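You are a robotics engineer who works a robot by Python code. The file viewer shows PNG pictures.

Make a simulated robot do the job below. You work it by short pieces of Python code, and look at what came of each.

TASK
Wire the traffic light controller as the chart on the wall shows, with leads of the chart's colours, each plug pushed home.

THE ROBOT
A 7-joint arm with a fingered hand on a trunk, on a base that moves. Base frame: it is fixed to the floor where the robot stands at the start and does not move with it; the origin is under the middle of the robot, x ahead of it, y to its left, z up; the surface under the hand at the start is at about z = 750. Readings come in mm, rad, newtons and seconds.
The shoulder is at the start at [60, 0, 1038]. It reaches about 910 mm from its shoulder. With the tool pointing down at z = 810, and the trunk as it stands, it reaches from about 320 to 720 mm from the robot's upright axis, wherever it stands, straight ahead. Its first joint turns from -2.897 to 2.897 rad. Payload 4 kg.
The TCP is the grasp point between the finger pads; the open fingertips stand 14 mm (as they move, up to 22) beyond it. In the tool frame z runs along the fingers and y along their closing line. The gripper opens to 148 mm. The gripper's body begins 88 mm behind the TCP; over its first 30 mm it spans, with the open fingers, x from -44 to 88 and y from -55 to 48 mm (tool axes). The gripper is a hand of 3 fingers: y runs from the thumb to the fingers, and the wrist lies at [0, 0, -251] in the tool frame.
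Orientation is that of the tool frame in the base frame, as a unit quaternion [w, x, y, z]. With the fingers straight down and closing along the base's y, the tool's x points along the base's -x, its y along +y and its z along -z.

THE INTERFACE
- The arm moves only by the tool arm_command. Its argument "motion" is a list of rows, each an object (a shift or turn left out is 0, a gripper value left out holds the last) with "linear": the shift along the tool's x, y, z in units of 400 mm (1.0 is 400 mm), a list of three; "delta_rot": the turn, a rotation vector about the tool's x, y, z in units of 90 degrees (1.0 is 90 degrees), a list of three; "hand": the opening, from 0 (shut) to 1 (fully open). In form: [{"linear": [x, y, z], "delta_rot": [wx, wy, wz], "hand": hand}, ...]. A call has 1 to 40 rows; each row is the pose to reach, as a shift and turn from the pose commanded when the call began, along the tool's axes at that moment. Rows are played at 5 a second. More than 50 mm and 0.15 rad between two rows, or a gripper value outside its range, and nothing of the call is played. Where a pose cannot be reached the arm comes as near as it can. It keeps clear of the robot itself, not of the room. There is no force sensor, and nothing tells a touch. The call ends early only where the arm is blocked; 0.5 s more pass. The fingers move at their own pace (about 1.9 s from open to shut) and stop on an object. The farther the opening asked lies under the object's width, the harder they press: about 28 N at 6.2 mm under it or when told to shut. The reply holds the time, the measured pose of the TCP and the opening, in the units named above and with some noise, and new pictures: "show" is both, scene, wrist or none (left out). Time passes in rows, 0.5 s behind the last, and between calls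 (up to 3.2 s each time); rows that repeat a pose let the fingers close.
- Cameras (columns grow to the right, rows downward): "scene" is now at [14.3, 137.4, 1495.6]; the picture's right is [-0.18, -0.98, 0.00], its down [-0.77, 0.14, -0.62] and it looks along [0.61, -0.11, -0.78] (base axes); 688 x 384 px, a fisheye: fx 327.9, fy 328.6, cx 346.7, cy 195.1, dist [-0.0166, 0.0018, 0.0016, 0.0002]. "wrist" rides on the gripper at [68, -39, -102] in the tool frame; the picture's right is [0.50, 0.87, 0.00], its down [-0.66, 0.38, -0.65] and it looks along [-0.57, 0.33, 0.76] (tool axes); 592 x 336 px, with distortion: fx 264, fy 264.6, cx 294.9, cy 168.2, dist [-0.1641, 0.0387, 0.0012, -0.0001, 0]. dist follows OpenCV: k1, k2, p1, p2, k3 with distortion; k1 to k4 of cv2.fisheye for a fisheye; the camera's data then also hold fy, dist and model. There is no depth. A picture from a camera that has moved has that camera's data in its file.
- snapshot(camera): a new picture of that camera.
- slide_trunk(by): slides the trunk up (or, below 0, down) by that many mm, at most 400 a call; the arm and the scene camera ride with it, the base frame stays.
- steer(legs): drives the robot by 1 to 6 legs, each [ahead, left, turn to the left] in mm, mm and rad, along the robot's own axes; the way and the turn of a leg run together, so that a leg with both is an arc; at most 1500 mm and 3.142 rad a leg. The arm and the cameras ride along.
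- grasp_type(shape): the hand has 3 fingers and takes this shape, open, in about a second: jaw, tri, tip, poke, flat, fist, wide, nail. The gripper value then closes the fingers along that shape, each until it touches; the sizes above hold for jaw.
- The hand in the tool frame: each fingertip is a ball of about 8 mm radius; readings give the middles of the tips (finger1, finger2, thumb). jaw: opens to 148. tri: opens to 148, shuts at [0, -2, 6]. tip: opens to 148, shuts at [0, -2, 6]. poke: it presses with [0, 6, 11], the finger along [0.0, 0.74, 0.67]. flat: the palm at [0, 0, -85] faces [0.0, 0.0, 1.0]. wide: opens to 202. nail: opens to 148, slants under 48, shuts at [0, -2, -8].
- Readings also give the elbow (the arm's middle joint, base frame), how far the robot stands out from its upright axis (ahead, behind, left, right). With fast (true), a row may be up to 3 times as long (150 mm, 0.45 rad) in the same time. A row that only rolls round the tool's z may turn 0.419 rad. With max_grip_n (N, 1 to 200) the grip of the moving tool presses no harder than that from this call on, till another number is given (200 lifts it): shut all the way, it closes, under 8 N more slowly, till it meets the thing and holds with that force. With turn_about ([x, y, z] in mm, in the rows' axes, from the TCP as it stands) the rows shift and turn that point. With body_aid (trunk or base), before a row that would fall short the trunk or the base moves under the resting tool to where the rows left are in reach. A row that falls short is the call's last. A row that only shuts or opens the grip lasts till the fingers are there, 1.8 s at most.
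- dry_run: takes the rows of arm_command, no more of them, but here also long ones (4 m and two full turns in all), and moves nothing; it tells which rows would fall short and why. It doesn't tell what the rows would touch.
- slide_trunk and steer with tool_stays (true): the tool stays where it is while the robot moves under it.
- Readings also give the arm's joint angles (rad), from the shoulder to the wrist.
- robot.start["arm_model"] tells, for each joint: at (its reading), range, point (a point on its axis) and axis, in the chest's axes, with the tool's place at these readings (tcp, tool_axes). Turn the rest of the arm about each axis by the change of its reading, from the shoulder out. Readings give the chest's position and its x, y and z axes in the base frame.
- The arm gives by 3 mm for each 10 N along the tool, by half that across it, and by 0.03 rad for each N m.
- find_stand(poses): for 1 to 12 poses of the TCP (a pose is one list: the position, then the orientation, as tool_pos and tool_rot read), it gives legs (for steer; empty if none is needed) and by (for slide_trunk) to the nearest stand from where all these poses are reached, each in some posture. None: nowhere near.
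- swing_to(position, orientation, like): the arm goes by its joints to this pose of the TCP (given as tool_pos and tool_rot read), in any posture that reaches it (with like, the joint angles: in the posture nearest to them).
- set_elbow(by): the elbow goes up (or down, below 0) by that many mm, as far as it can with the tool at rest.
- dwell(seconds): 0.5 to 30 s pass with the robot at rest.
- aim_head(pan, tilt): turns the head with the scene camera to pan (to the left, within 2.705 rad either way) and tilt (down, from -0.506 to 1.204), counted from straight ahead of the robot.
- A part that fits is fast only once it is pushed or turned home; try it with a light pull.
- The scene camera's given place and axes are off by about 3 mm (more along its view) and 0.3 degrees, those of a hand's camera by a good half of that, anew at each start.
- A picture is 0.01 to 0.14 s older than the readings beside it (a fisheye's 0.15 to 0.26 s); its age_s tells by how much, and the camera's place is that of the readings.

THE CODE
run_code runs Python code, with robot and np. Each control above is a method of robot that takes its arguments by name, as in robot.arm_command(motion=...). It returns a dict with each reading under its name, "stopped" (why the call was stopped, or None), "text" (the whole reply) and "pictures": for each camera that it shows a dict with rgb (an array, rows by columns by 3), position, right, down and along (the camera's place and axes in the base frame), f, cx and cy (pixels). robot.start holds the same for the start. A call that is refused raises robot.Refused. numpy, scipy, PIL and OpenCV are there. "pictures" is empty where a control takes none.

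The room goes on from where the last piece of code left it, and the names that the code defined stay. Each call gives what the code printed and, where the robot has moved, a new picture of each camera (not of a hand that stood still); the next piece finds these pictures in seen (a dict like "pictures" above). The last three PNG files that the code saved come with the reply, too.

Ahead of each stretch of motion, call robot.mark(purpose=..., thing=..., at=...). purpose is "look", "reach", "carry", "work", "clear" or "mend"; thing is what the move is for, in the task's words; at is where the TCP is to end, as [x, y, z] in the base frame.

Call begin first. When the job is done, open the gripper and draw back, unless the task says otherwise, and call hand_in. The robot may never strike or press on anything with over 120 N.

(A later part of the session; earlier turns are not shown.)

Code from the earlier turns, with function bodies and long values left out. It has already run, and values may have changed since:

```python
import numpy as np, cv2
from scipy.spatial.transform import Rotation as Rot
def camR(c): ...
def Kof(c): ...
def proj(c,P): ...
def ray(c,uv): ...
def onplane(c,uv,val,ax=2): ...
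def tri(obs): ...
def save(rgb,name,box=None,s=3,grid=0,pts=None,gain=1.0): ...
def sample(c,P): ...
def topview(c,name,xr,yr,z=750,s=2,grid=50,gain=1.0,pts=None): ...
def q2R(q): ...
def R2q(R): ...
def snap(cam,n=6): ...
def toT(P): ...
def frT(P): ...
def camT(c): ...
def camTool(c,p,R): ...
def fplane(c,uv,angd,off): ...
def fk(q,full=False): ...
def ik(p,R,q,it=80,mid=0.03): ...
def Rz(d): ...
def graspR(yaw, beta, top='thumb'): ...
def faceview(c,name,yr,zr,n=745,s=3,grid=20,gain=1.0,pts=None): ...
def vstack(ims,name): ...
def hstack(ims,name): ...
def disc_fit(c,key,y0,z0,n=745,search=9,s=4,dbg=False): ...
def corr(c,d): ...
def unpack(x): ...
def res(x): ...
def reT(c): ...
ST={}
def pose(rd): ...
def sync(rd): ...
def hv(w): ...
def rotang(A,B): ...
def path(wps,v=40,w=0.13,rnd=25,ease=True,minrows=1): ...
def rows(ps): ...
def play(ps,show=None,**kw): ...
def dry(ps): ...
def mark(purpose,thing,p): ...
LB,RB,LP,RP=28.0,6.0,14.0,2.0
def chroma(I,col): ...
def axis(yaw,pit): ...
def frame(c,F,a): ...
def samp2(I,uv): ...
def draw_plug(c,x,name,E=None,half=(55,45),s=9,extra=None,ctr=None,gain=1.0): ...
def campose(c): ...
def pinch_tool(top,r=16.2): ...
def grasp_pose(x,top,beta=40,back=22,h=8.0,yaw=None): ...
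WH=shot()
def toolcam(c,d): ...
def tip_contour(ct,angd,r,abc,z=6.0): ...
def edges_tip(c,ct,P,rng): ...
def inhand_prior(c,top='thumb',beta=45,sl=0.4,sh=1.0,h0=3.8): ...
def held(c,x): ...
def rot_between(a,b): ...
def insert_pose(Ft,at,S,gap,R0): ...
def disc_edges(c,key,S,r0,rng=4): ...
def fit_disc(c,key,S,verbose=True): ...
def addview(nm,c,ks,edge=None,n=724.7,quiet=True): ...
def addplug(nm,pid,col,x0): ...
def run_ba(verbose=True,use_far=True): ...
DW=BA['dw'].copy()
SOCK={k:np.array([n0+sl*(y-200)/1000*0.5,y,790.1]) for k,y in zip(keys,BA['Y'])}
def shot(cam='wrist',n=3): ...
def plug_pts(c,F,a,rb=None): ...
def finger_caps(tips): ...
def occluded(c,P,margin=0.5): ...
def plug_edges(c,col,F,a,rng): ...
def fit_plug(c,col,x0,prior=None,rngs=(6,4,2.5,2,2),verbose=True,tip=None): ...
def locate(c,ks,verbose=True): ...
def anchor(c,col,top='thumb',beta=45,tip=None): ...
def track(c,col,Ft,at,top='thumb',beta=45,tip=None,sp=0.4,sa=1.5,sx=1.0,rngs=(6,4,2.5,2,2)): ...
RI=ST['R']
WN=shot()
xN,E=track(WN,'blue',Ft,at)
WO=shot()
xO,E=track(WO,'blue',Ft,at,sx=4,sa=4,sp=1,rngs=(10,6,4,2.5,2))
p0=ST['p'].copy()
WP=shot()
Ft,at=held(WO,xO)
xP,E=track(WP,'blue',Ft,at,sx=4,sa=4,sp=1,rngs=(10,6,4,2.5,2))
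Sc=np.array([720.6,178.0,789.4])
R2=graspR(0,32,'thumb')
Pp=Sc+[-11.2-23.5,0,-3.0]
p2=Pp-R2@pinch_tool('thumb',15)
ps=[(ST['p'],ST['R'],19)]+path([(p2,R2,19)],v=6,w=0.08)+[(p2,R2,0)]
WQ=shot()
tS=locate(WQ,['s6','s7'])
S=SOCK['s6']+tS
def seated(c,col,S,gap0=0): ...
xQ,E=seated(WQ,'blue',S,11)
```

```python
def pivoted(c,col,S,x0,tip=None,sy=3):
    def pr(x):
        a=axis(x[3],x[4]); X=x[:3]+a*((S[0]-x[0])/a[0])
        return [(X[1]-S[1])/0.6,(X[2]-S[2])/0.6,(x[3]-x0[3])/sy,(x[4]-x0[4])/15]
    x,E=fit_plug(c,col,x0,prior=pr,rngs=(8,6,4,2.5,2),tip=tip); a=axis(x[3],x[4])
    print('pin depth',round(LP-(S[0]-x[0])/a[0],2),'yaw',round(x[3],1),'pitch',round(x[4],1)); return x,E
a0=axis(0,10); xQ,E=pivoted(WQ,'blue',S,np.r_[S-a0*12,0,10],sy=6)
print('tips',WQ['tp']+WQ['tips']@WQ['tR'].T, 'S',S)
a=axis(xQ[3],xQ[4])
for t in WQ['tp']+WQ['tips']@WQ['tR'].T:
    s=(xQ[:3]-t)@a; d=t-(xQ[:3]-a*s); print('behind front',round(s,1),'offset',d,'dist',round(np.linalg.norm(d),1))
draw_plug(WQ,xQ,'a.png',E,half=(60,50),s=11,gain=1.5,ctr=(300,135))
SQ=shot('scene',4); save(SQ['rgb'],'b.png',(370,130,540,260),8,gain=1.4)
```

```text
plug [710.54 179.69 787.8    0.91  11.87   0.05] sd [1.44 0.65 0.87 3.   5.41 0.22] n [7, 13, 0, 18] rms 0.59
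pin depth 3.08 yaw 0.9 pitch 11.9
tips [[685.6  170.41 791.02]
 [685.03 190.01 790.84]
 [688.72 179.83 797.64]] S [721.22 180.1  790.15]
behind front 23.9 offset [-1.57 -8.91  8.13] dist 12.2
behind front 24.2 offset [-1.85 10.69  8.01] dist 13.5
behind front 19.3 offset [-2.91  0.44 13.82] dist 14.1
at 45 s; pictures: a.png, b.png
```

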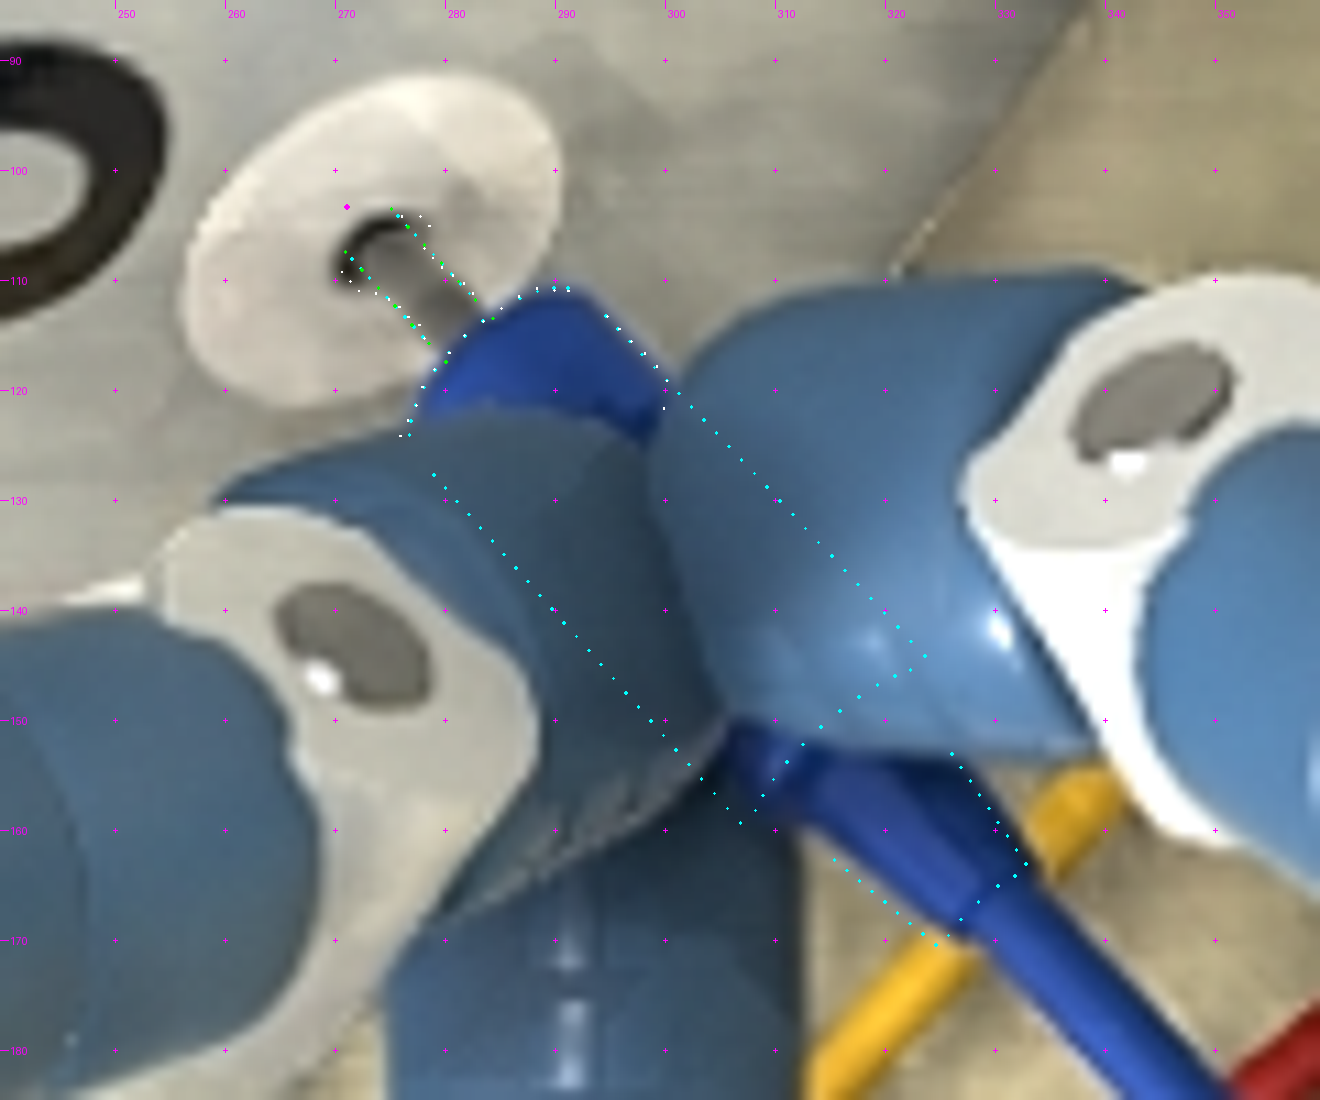

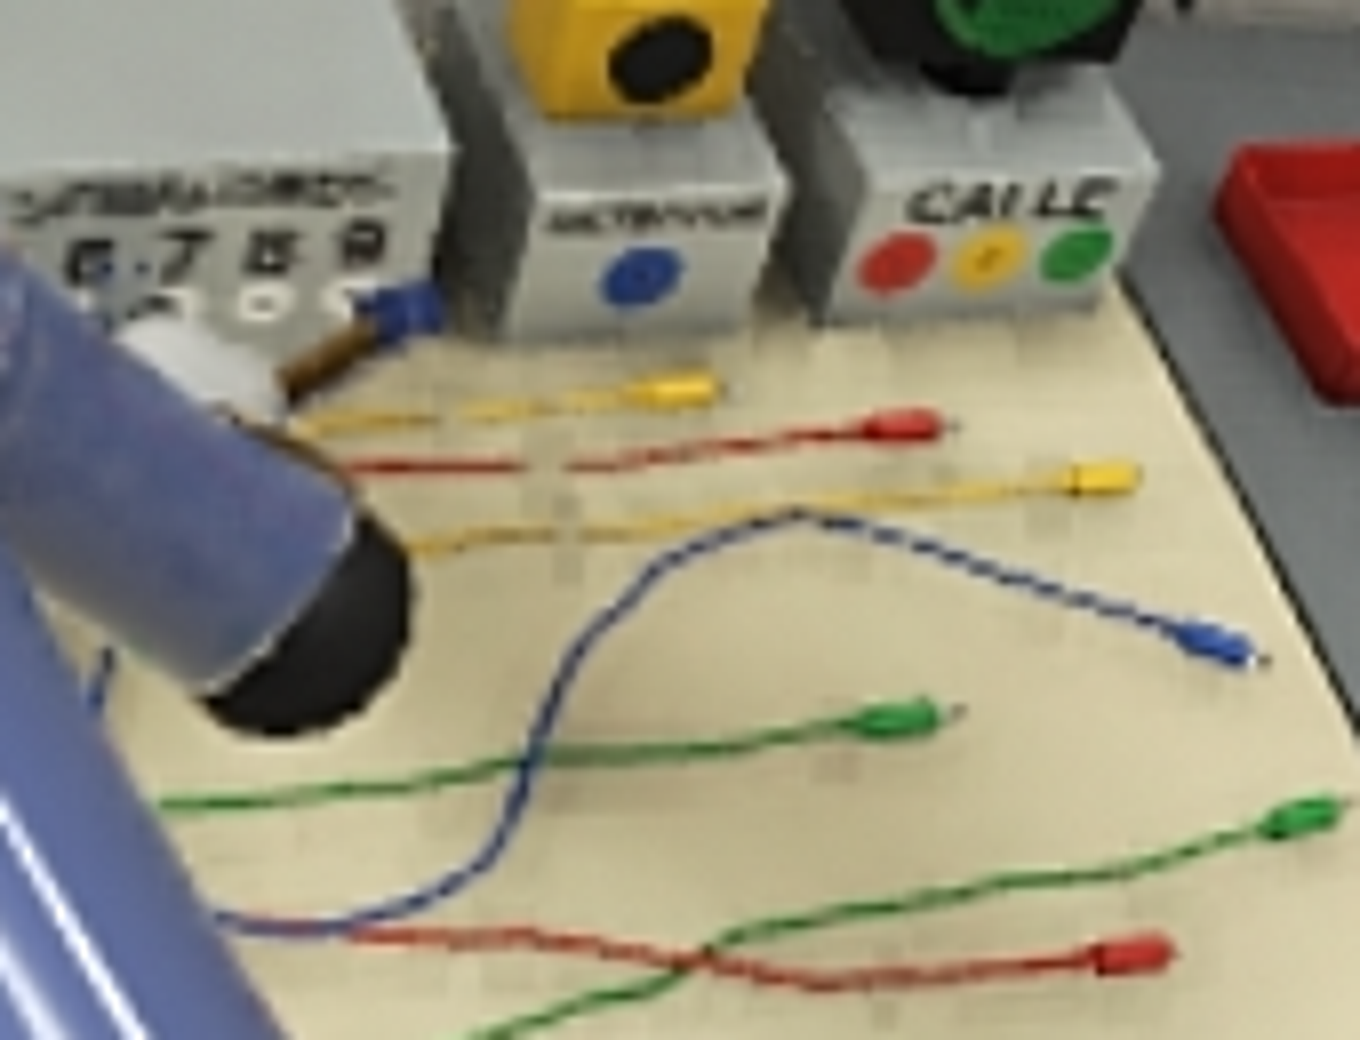

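```python
R3=graspR(0,22,'thumb')
a=axis(0,12); up=np.array([-a[2],0,a[0]])
Pp=Sc-a*(11+23.5)-up*4.0; p3=Pp-R3@pinch_tool('thumb',15); print(p3)
ps=[(ST['p'],ST['R'],24)]+path([(p3,R3,24)],v=6,w=0.08)
dry(ps)
rd=play(ps)
WR=shot(); tS=locate(WR,['s6','s7']); S=SOCK['s6']+tS
xR,E=pivoted(WR,'blue',S,np.r_[S-a*11,0,12],sy=4)
def tips_vs_plug(c,x):
    a=axis(x[3],x[4])
    for t in c['tp']+c['tips']@c['tR'].T:
        s=(x[:3]-t)@a; d=t-(x[:3]-a*s); print('  tip behind front',round(s,1),'offset',d,'dist',round(np.linalg.norm(d),1))
tips_vs_plug(WR,xR)
draw_plug(WR,xR,'a.png',E,half=(60,50),s=11,gain=1.5,ctr=(300,135))
```

```text
[684.93 178.   787.52]
6 rows; would fall short: row 4, 5, 6 (row 4: joint 5 at its end (1 is at the shoulder); short by 4.0 mm and 0.087 rad; another posture of the arm reaches the last pose; with body_aid the robot looks for a place from which the rows are in reach)
fingertips at the last pose, as now bent (base frame): [[703.0, -77.0, 783.0], [710.0, -58.0, 782.0], [708.0, -69.0, 790.0]]
t=46.6 rows=6 p=[684.71 179.59 796.1 ] err=[-0.22  1.59  8.58] rot=[-0.09  8.05  0.05] w=23.7 tips=[[18.1, 9.8, 5.9], [-17.4, 9.6, 6.2], [0.3, -20.1, 6.0]] q=[-0.723, 1.285, -1.002, 2.094, 2.855, 1.056, 1.098]
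cam pose - cmd [-0.11  2.29  8.12] [-0.09  8.13  0.09]
sockets shift [-0.66  0.93  0.33  0.02] sd [0.27 0.12 0.24 0.03] [('s6', 29), ('s7', 48)] expected [ 0.06  0.35 -0.23]
plug [710.03 180.32 788.24   0.8   10.74   0.04] sd [0.64 0.38 0.5  0.83 1.24 0.1 ] n [55, 11, 11, 18] rms 0.49
pin depth 2.92 yaw 0.8 pitch 10.7
  tip behind front 25.6 offset [  0.11 -17.8    0.75] dist 17.8
  tip behind front 24.8 offset [-0.36 17.69  0.57] dist 17.7
  tip behind front 5.7 offset [-4.33 -0.21 22.83] dist 23.2
at 47 s; pictures: scene, wrist, a.png
```

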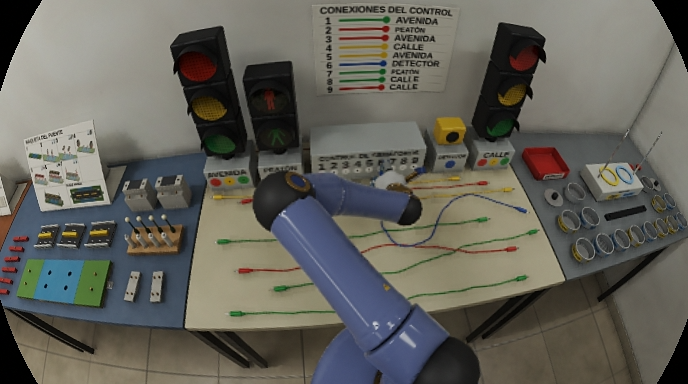

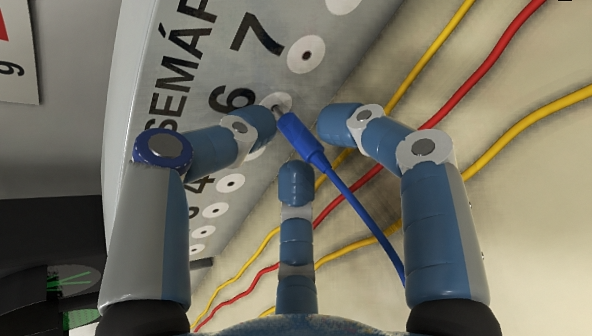

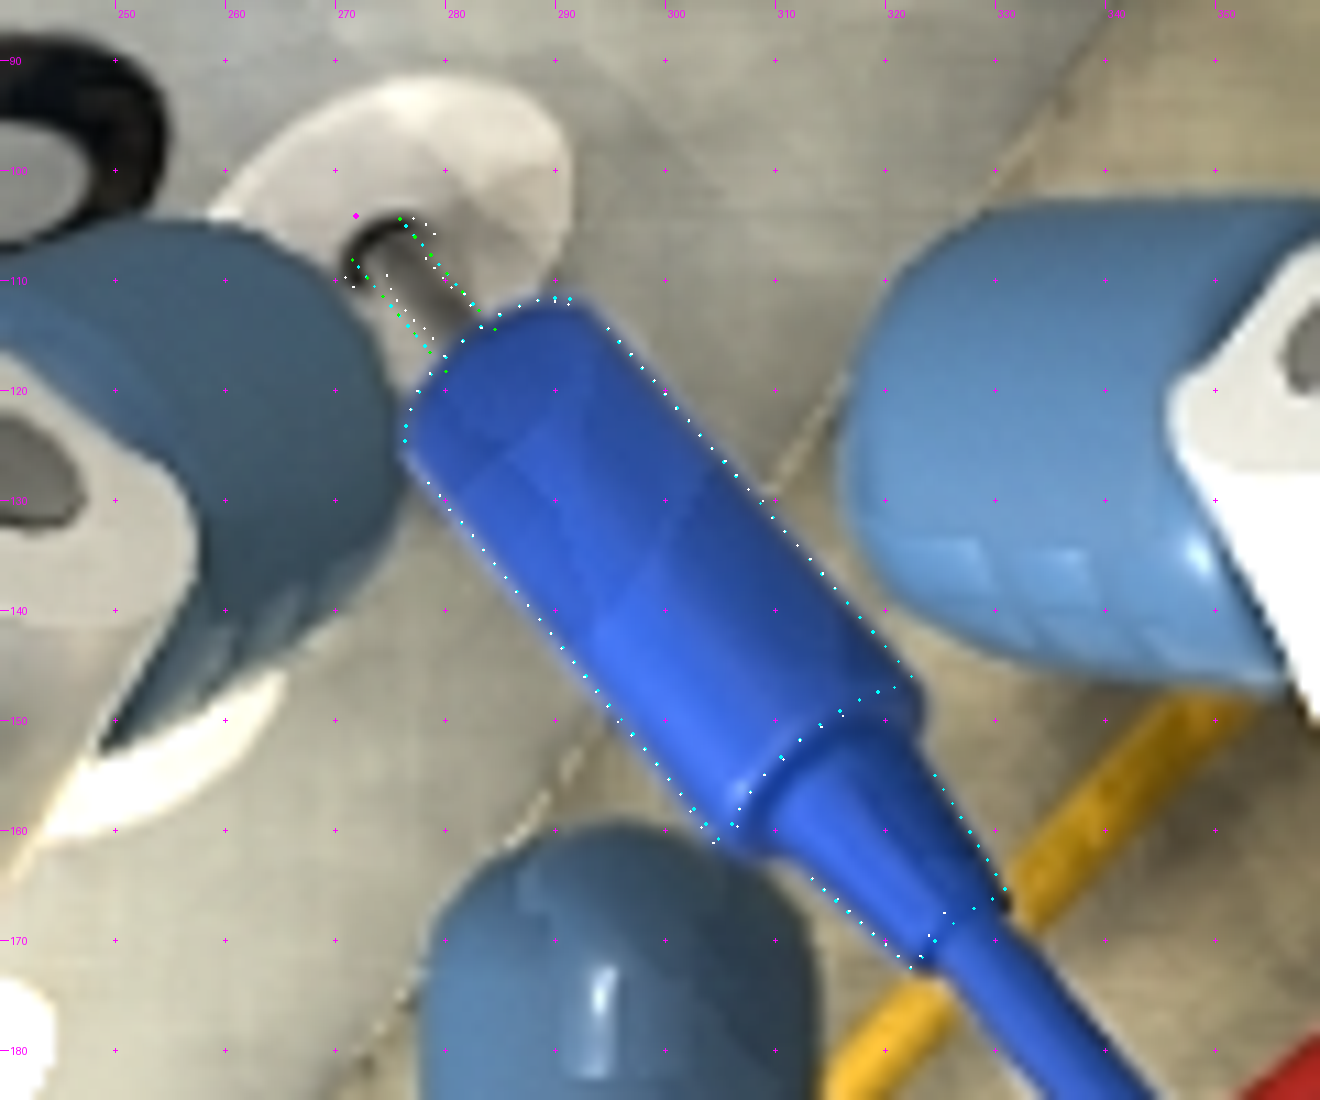

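```python
print(rd['text'])
r_=robot.dry_run(motion=[dict(linear=[0,0,0],delta_rot=[0,0,0],hand=hv(24))]); print(r_['text'])
print(frT(WR['tp']+WR['tips']@WR['tR'].T))
print([k for k in r_])
```

```text
time_s: 46.6
tool_pos: [704.7, -66.9, 796.1]
tool_rot: [0.286, -0.497, 0.71, -0.41]
grip_width: 23.7
shape: jaw
fingertips: [[18.1, 9.8, 5.9], [-17.4, 9.6, 6.2], [0.3, -20.1, 6.0]]
joint angles: [-0.723, 1.285, -1.002, 2.094, 2.855, 1.056, 1.098]
elbow: [482.2, 270.1, 1115.1]
out of reach, approached as far as the arm can: row 4 (row 4: joint 5 at its end (1 is at the shoulder); short by 4.0 mm and 0.087 rad)
joints allow a turn about the tool's z of: [2.094, -4.363]
trunk travel left (down, up): [-473.0, 117.0]
robot x, y, heading: [107.6, 196.3, -0.342]
stands out: [676.0, 333.0, 327.0, 291.0]
chest position: [108.2, 196.2, 1035.0]
chest axes: [[0.9422, -0.3351, -0.0001], [0.3351, 0.9422, -0.0003], [0.0002, 0.0002, 1.0]]
head pan, tilt: [-0.119, 0.88]
every row is in reach
fingertips at the last pose, as now bent (base frame): [[698.0, -84.0, 783.0], [710.0, -51.0, 783.0], [718.0, -72.0, 809.0]]
[[699.01 -83.37 784.23]
 [711.51 -50.14 784.2 ]
 [719.31 -71.78 810.01]]
['stopped', 'text', 'every row is in reach', 'fingertips at the last pose, as now bent (base frame)', 'pictures']
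at 47 s; pictures: scene, wrist
```

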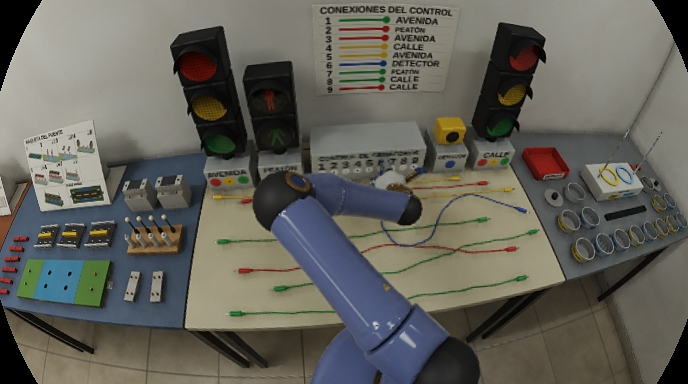

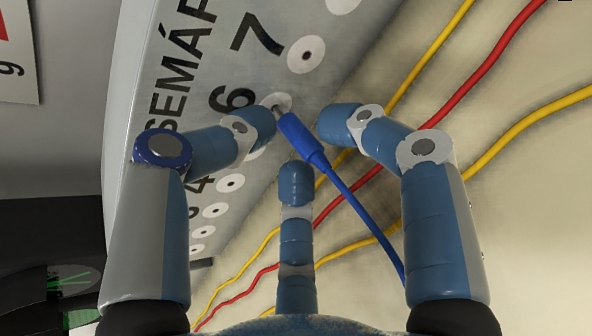

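```python
_play0=play
def play(ps,check=True,**kw):
    if check:
        r_=robot.dry_run(motion=rows(ps[:40]))
        if 'every row is in reach' not in r_['text']: print(r_['text']); raise RuntimeError('out of reach')
    rd=_play0(ps,**kw)
    if 'out of reach' in rd['text']: print(rd['text']); sync(rd); raise RuntimeError('fell short')
    return rd
def resync(c):
    ST['p']=0.5*(c['tp']+c['rp']); ST['R']=Rot.from_matrix(np.array([c['tR'],c['rR']])).mean().as_matrix(); c['cp']=ST['p'].copy(); c['cR']=ST['R'].copy()
resync(WR); off=WR['tp']-ST['p']
R3=graspR(0,35,'thumb'); a=axis(xR[3],xR[4]); up=np.array([-a[2],0,a[0]])
Pp=xR[:3]-a*23.5-up*3.5-off; p3=Pp-R3@pinch_tool('thumb',14)
Sc=S-off; P4=Sc+[-11.0-23.5,0,-2.5]; p4=P4-R3@pinch_tool('thumb',14); print(p3,p4)
ps=path([(p3,R3,24)],v=6,w=0.08)+[(p3,R3,11)]+[(p3+(p4-p3)*s,R3,11) for s in (0.5,1)]
rd=play(ps,max_grip_n=7)
WS=shot(); tS=locate(WS,['s6','s7']); S=SOCK['s6']+tS
xS,E=pivoted(WS,'blue',S,np.r_[S-[11,0,0],0,2],sy=3); tips_vs_plug(WS,xS)
draw_plug(WS,xS,'a.png',E,half=(60,50),s=11,gain=1.5,ctr=(300,135))
```

```text
[686.64 179.65 789.83] [685.45 180.12 797.34]
t=48.9 rows=6 p=[684.94 178.08 796.4 ] err=[-0.51 -2.04 -0.94] rot=[-0.05  0.09  0.09] w=17.0 tips=[[12.3, 5.8, 3.6], [-11.8, 7.1, 5.8], [-0.5, -13.0, 4.2]] q=[-0.714, 1.244, -1.021, 2.066, 2.707, 0.981, 1.166]
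cam pose - cmd [-0.2  -2.03 -2.76] [0.06 0.19 0.24]
sockets shift [-0.92 -0.39 -1.6   0.03] sd [0.24 0.12 0.24 0.03] [('s6', 32), ('s7', 48)] expected [ 0.15  0.01 -0.91]
plug [709.   179.08 788.68   0.53   0.04   0.2 ] sd [0.69 0.42 0.6  1.05 1.25 0.14] n [22, 6, 5, 13] rms 0.55
pin depth 2.35 yaw 0.5 pitch 0.0
  tip behind front 24.2 offset [  0.12 -13.06  -0.91] dist 13.1
  tip behind front 23.1 offset [-0.1  11.04 -3.21] dist 11.5
  tip behind front 12.8 offset [-0.01 -0.33 14.11] dist 14.1
at 49 s; pictures: scene, wrist, a.png
```

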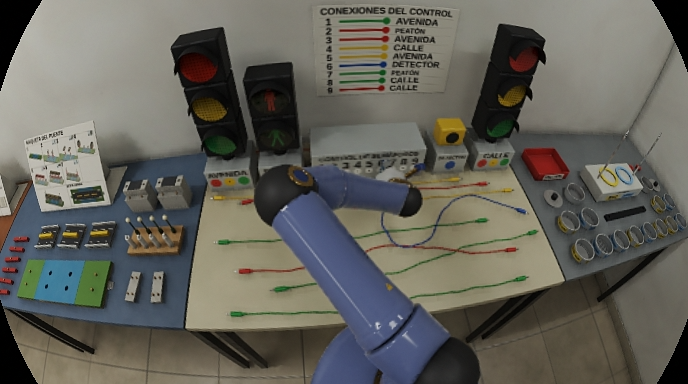

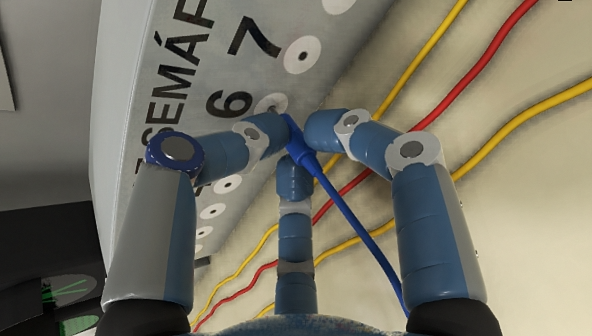

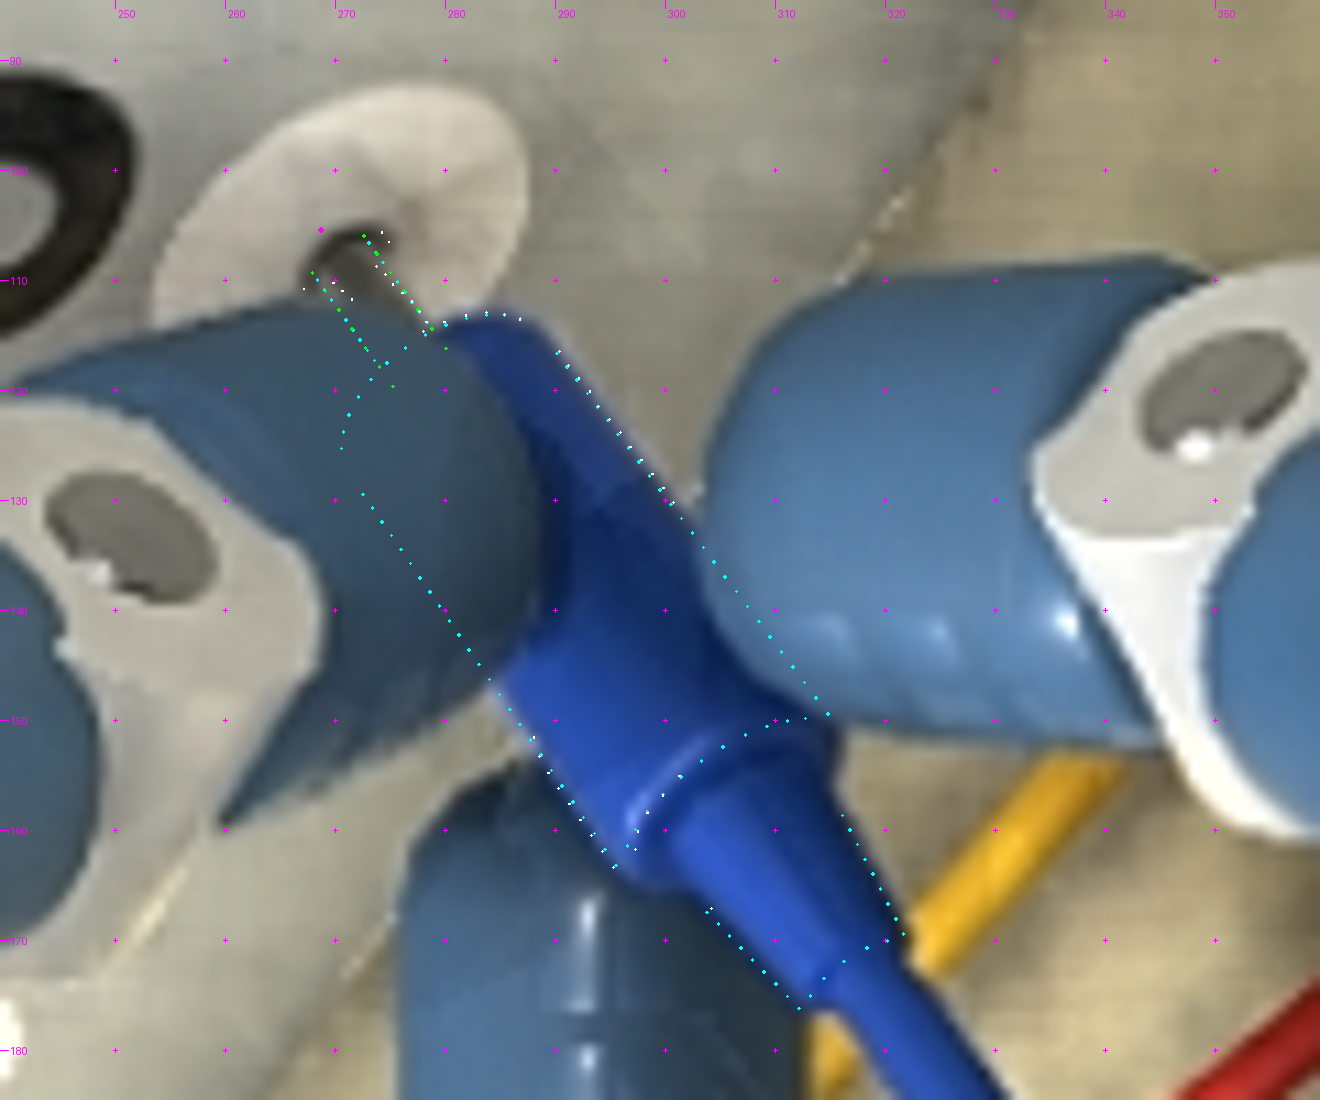

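```python
p0=ST['p'].copy(); R3=ST['R']
rd=play([(p0,R3,11),(p0,R3,11)]+[(p0+[d,0.3,0.3],R3,11) for d in (2,4,6,8)],max_grip_n=20)
def look_seat(col,key,ks,gap0,name='a.png'):
    c=shot(); tS=locate(c,ks); S=SOCK[key]+tS
    x,E=pivoted(c,col,S,np.r_[S-[gap0,0,0],0,0],sy=2); tips_vs_plug(c,x)
    draw_plug(c,x,name,E,half=(60,50),s=11,gain=1.5,ctr=(297,135)); return c,x,S
WT,xT,S=look_seat('blue','s6',['s6','s7'],6)
```

```text
t=50.8 rows=6 p=[691.09 179.9  797.5 ] err=[-2.37 -0.52 -0.14] rot=[-0.05  0.09  0.09] w=17.3 tips=[[10.9, 5.4, 3.2], [-11.5, 4.7, 3.3], [0.0, -8.9, 2.3]] q=[-0.707, 1.241, -1.018, 2.044, 2.697, 0.96, 1.173]
cam pose - cmd [-3.27 -0.93 -0.38] [-0.02  0.21  0.13]
sockets shift [-2.03  0.1  -0.18  0.02] sd [0.23 0.11 0.25 0.03] [('s6', 28), ('s7', 48)] expected [-0.45 -0.21 -0.12]
plug [712.43 179.85 790.44  -2.31  -4.31  -0.1 ] sd [0.65 0.38 0.59 1.23 1.33 0.24] n [8, 8, 3, 11] rms 0.62
pin depth 6.86 yaw -2.3 pitch -4.3
  tip behind front 22.2 offset [ -0.57 -12.15  -1.1 ] dist 12.2
  tip behind front 22.7 offset [ 0.36 10.23 -0.64] dist 10.3
  tip behind front 16.1 offset [ 0.83 -0.99 11.55] dist 11.6
at 51 s; pictures: scene, wrist, a.png
```

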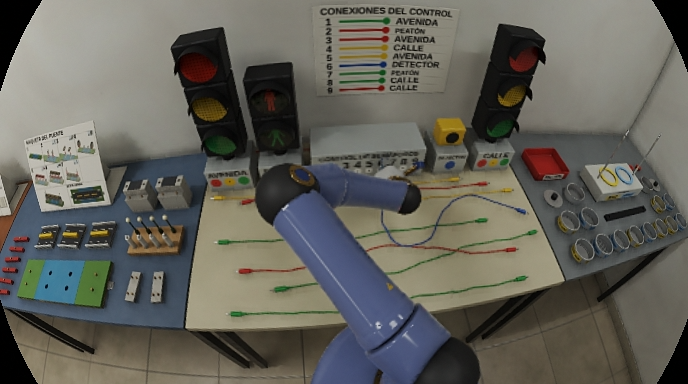

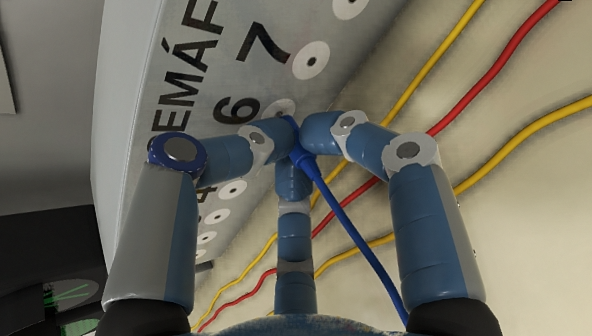

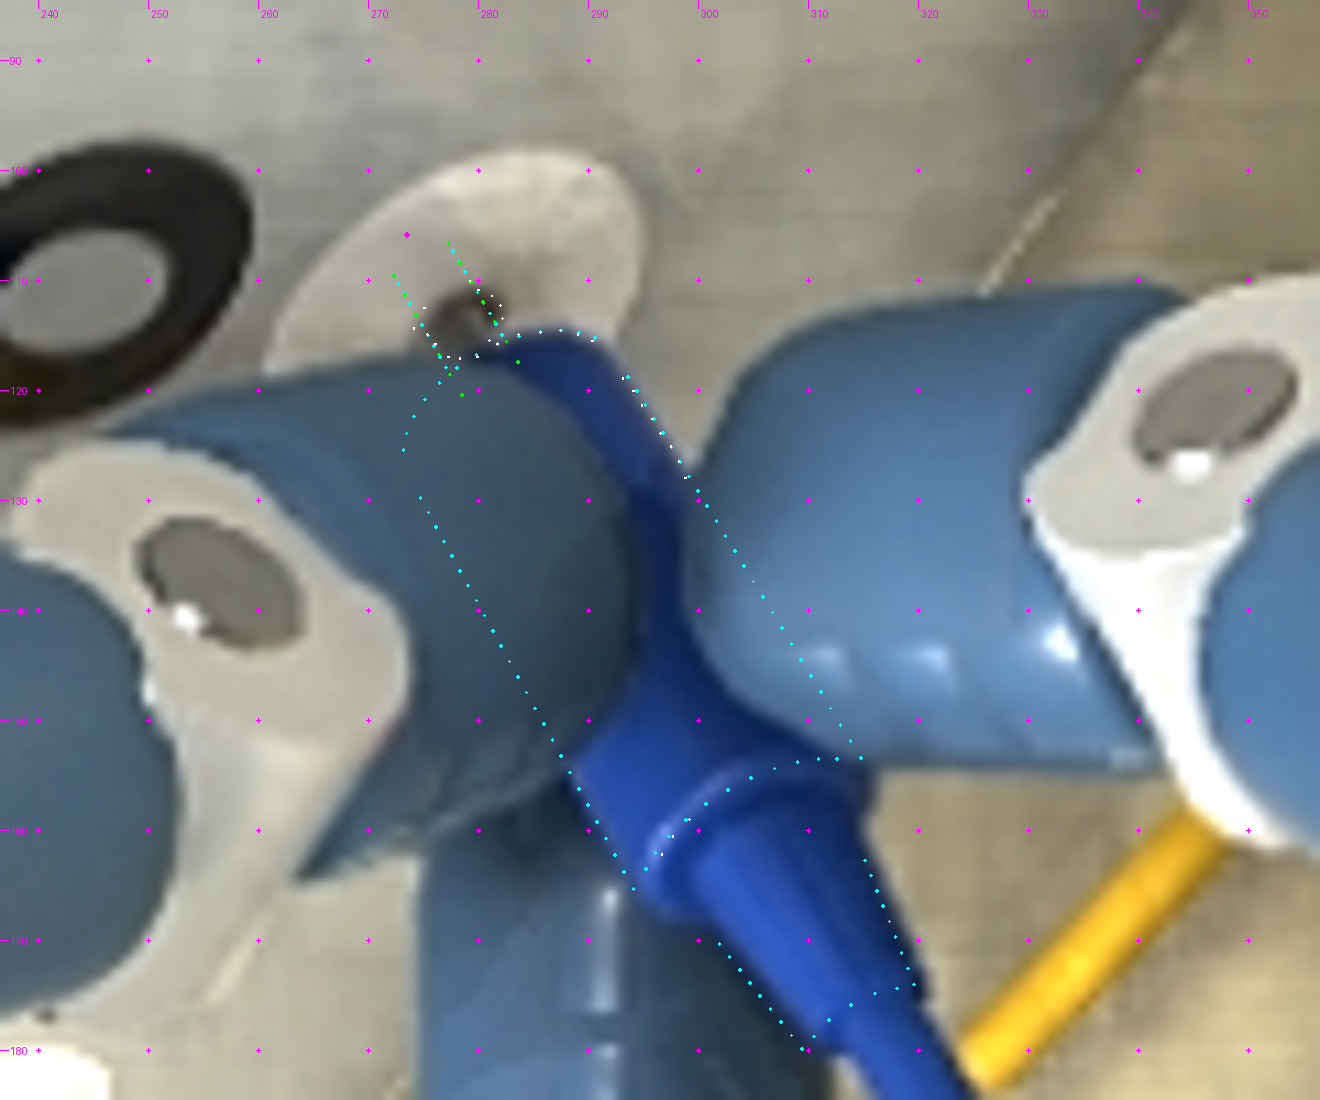

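```python
p0=ST['p'].copy()
rd=play([(p0+[d,-0.5,-1.8],R3,11) for d in (1.5,4,6.5,8.5,10)])
WU,xU,S=look_seat('blue','s6',['s7','s6'],1)
```

```text
t=52.2 rows=5 p=[698.99 178.97 795.9 ] err=[-4.46 -0.95  0.06] rot=[-0.05  0.09  0.09] w=17.4 tips=[[9.8, 5.9, 3.0], [-10.3, 6.0, 4.2], [0.0, -8.9, 2.3]] q=[-0.693, 1.244, -1.012, 2.012, 2.691, 0.944, 1.178]
cam pose - cmd [-5.6  -1.24  0.39] [0.05 0.23 0.12]
sockets shift [-2.1  -0.27 -0.13  0.03] sd [0.22 0.12 0.26 0.03] [('s7', 48), ('s6', 19)] expected [-0.57 -0.14  0.16]
plug [719.43 179.47 790.26  -0.97   0.16   0.1 ] sd [0.52 0.36 0.5  1.5  1.66 0.22] n [10, 7, 2, 0] rms 0.42
pin depth 13.96 yaw -1.0 pitch 0.2
  tip behind front 22.3 offset [ -0.18 -10.96  -0.53] dist 11.0
  tip behind front 21.8 offset [ 0.16  9.15 -1.29] dist 9.2
  tip behind front 14.5 offset [-0.05 -1.03 11.95] dist 12.0
at 52 s; pictures: scene, wrist, a.png
```

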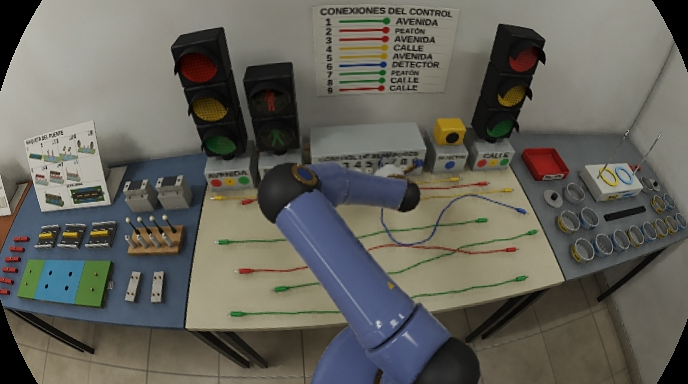

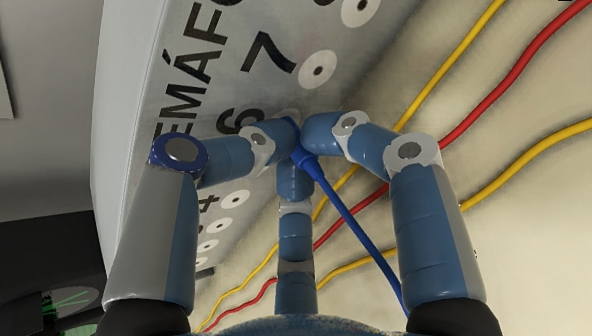

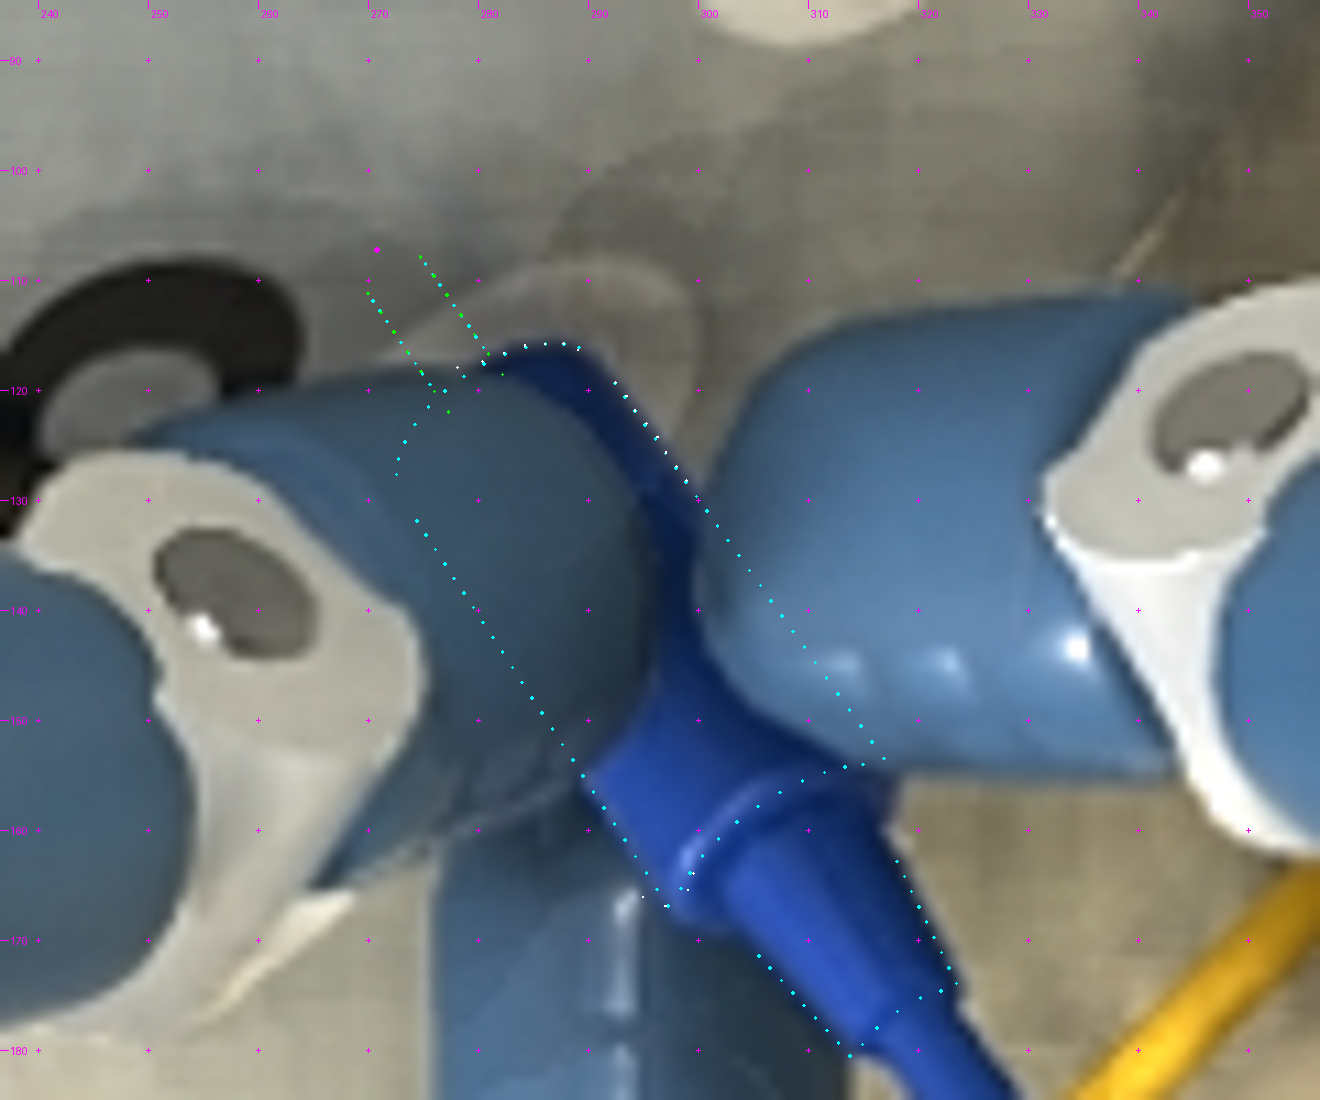

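```python
p0=ST['p'].copy()
rd=play([(p0+[-3,0,0],R3,11),(p0+[-6.5,0,0],R3,11)])
WV,xV,S=look_seat('blue','s6',['s7','s6'],0,'b.png')
mark('clear','blue lead, plug in socket 6',p0+[-30,0,20])
p0=ST['p'].copy()
rd=play([(p0+[1,0,0],R3,24)]+[(p0+[-1,0,4],R3,24),(p0+[-8,0,14],R3,24),(p0+[-20,0,24],R3,24)])
WW,xW,S=look_seat('blue','s6',['s7','s6'],0,'a.png')
```

```text
t=53.1 rows=2 p=[697.16 179.89 795.1 ] err=[ 0.21 -0.03 -0.74] rot=[-0.06 -0.09  0.16] w=17.2 tips=[[10.1, 4.4, 2.8], [-10.3, 6.0, 4.2], [-0.2, -9.5, 2.8]] q=[-0.695, 1.248, -1.011, 2.023, 2.704, 0.955, 1.169]
cam pose - cmd [-0.55 -0.37 -1.92] [ 0.21 -0.06  0.21]
sockets shift [-2.22  0.5  -1.42 -0.  ] sd [0.22 0.12 0.25 0.03] [('s7', 48), ('s6', 21)] expected [-0.38 -0.17 -0.59]
plug [719.36 180.27 788.86   0.22   1.18   0.01] sd [0.55 0.37 0.5  1.73 1.53 0.24] n [8, 8, 2, 0] rms 0.37
pin depth 14.01 yaw 0.2 pitch 1.2
  tip behind front 23.2 offset [  0.03 -10.71   0.29] dist 10.7
  tip behind front 23.0 offset [-0.    9.7  -1.75] dist 9.9
  tip behind front 15.0 offset [-0.24 -0.46 11.56] dist 11.6
t=55.0 rows=4 p=[676.71 179.32 820.2 ] err=[-0.24 -0.6   0.36] rot=[-0.07 -0.02 -0.03] w=24.5 tips=[[15.8, 9.2, 5.3], [-15.9, 8.7, 5.1], [-0.2, -17.3, 5.6]] q=[-0.742, 1.18, -1.056, 2.119, 2.658, 0.977, 1.168]
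cam pose - cmd [-1.21  0.53 -0.69] [0.1  0.17 0.2 ]
sockets shift [-1.43  0.82  0.08  0.04] sd [0.21 0.1  0.24 0.03] [('s7', 48), ('s6', 38)] expected [-0.48  0.56 -0.53]
plug [719.88 180.36 790.21  -0.43   2.45   0.04] sd [0.51 0.29 0.5  0.95 1.45 0.09] n [44, 13, 3, 6] rms 0.33
pin depth 13.73 yaw -0.4 pitch 2.5
  tip behind front 44.1 offset [ -0.99 -16.03  20.23] dist 25.8
  tip behind front 44.3 offset [-0.77 15.67 20.82] dist 26.1
  tip behind front 27.9 offset [-1.76  0.11 41.05] dist 41.1
at 55 s; pictures: scene, wrist, b.png, a.png
```

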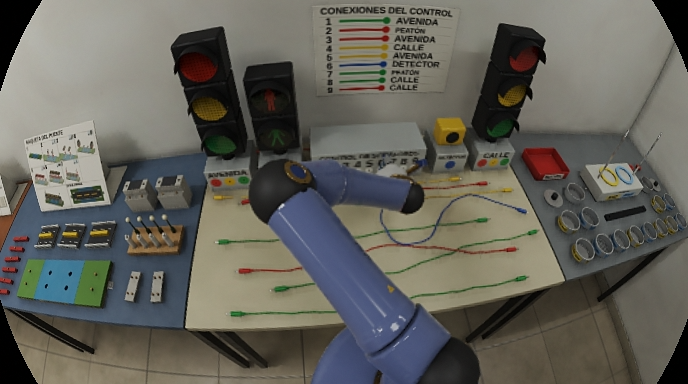

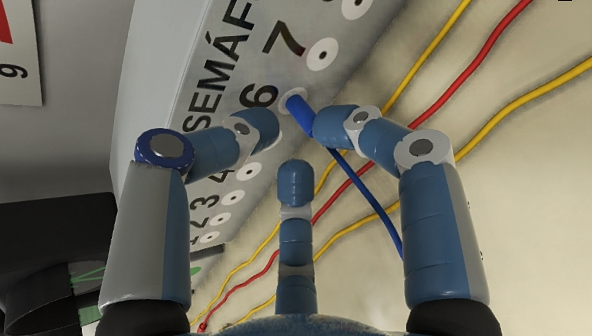

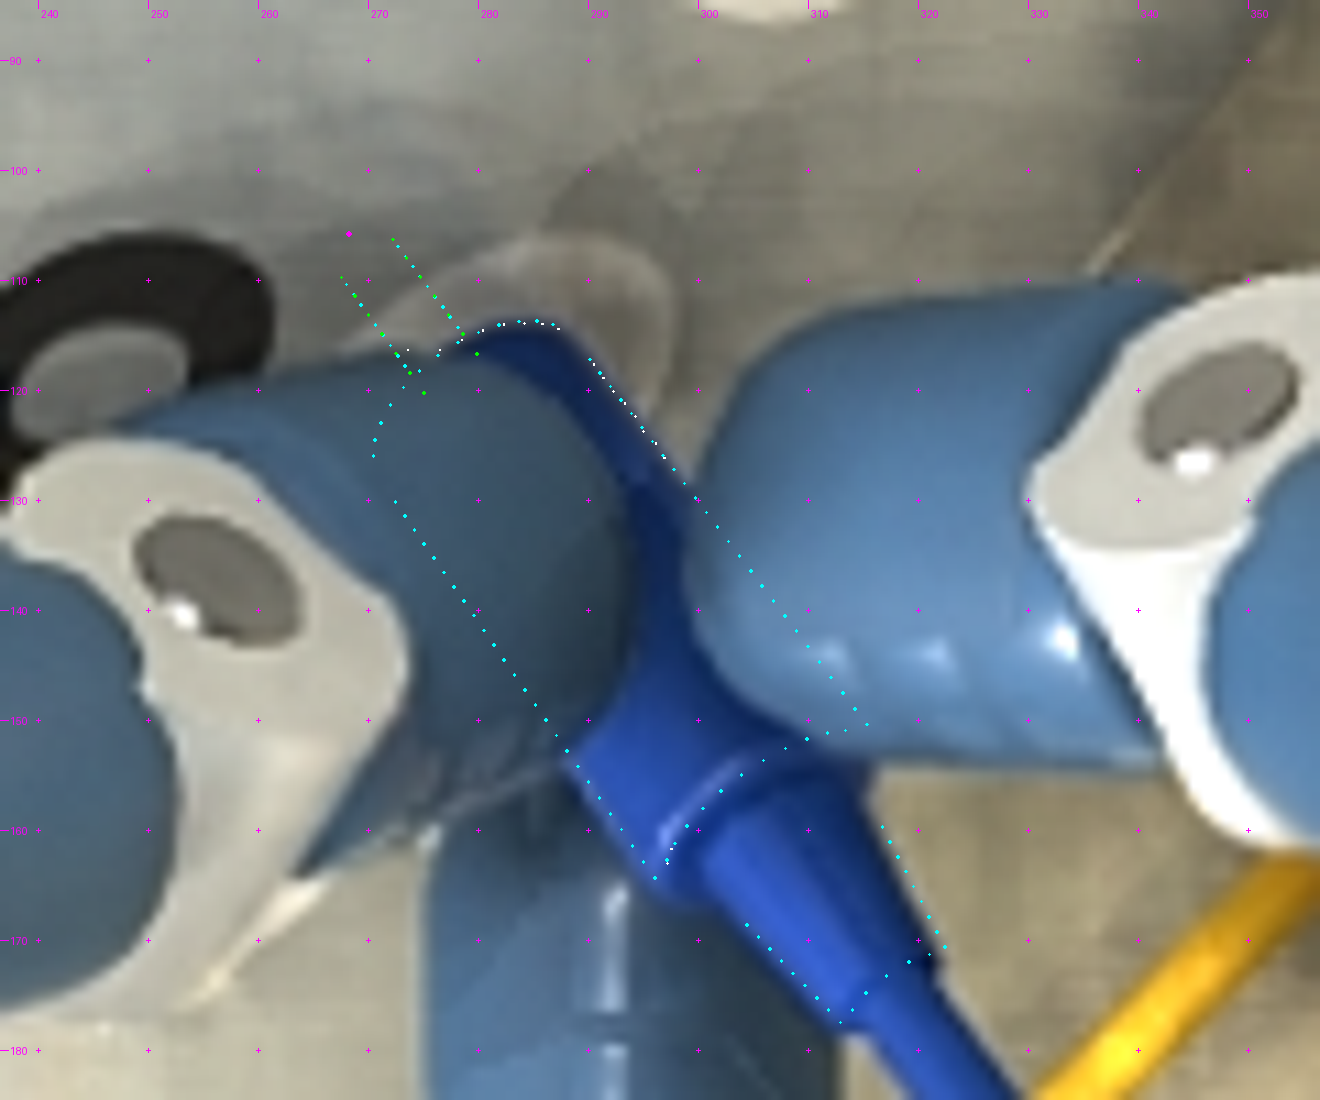

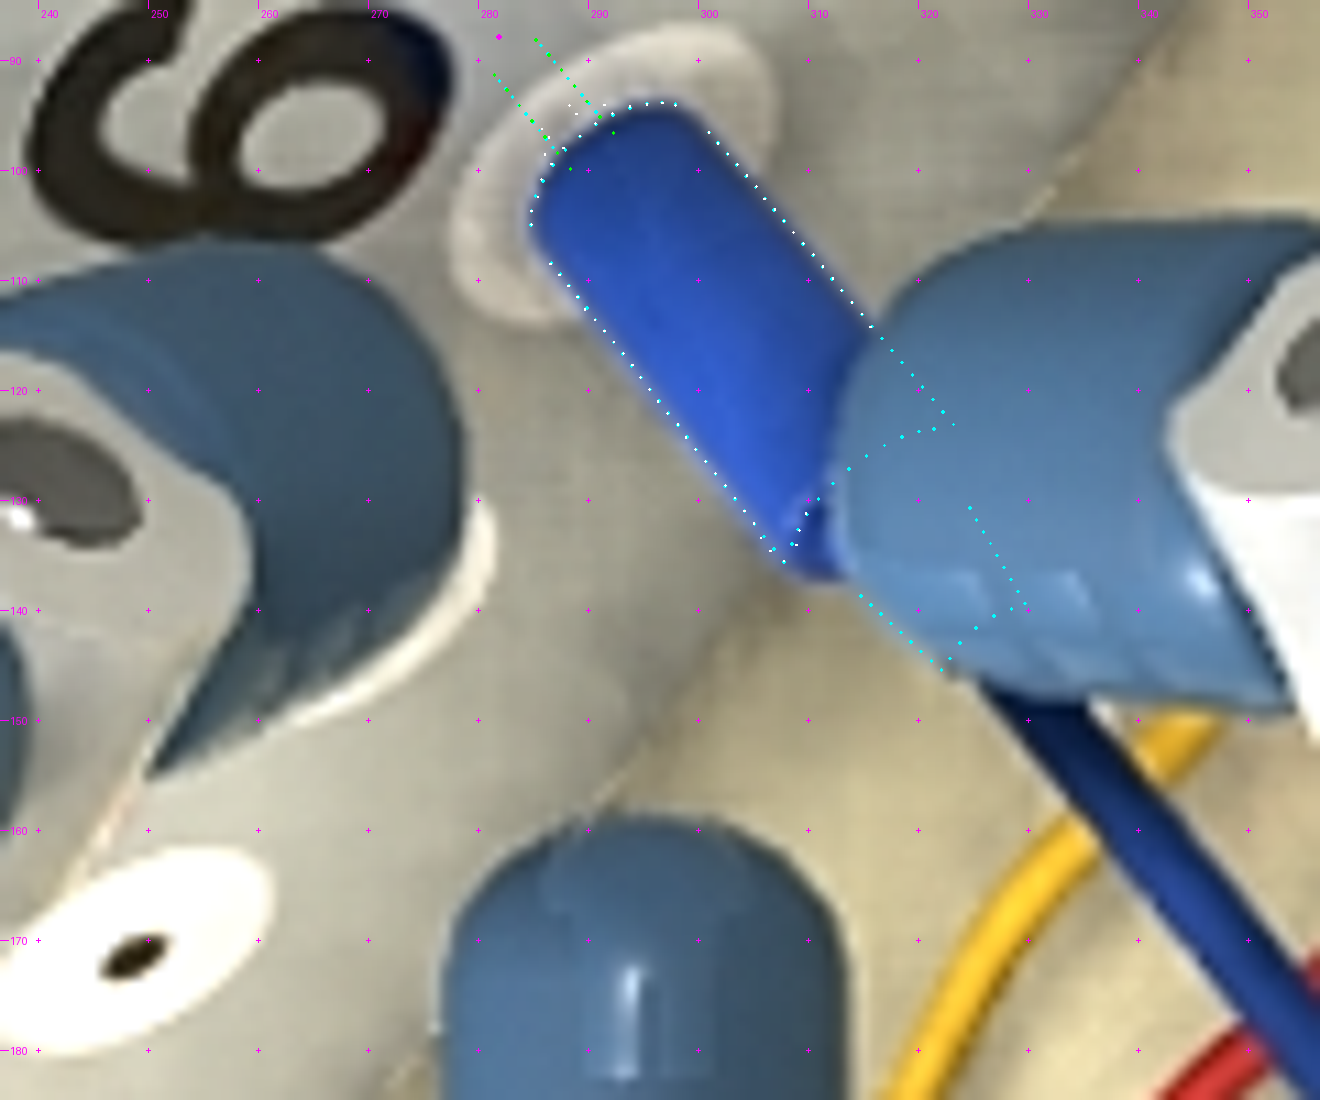

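```python
SW=shot('scene',4)
topview(SW,'a.png',(280,760),(-330,330),z=755,s=2.3,gain=1.3)
ct=toolcam(WH,DW)
for nm,uv,an in [('f1 pip w10',(406,151),30),('th pip w10',(183,151),-90),('f1 dip w10',(347.5,122),30),('th dip w10',(254,132),-90),('f1 pip w22',(422,147),30),('th pip w22',(164,148),-90),('f1 dip w22',(361,115.5),30)]:
    print(nm,[np.round(fplane(ct,uv,an,o),1) for o in (8.5,10)])
```

```text
f1 pip w10 [array([ 45.3, -38.8]), array([ 45.1, -40.5])]
th pip w10 [array([ 45.7, -39. ]), array([ 45.6, -40.6])]
f1 dip w10 [array([30.1, -9. ]), array([ 30.3, -11.3])]
th dip w10 [array([ 24.4, -12.2]), array([ 24.8, -14.5])]
f1 pip w22 [array([ 50.2, -39.9]), array([ 49.9, -41.5])]
th pip w22 [array([ 51.2, -41. ]), array([ 50.9, -42.6])]
f1 dip w22 [array([36.2, -8.8]), array([ 36.3, -11.1])]
at 55 s; pictures: a.png
```

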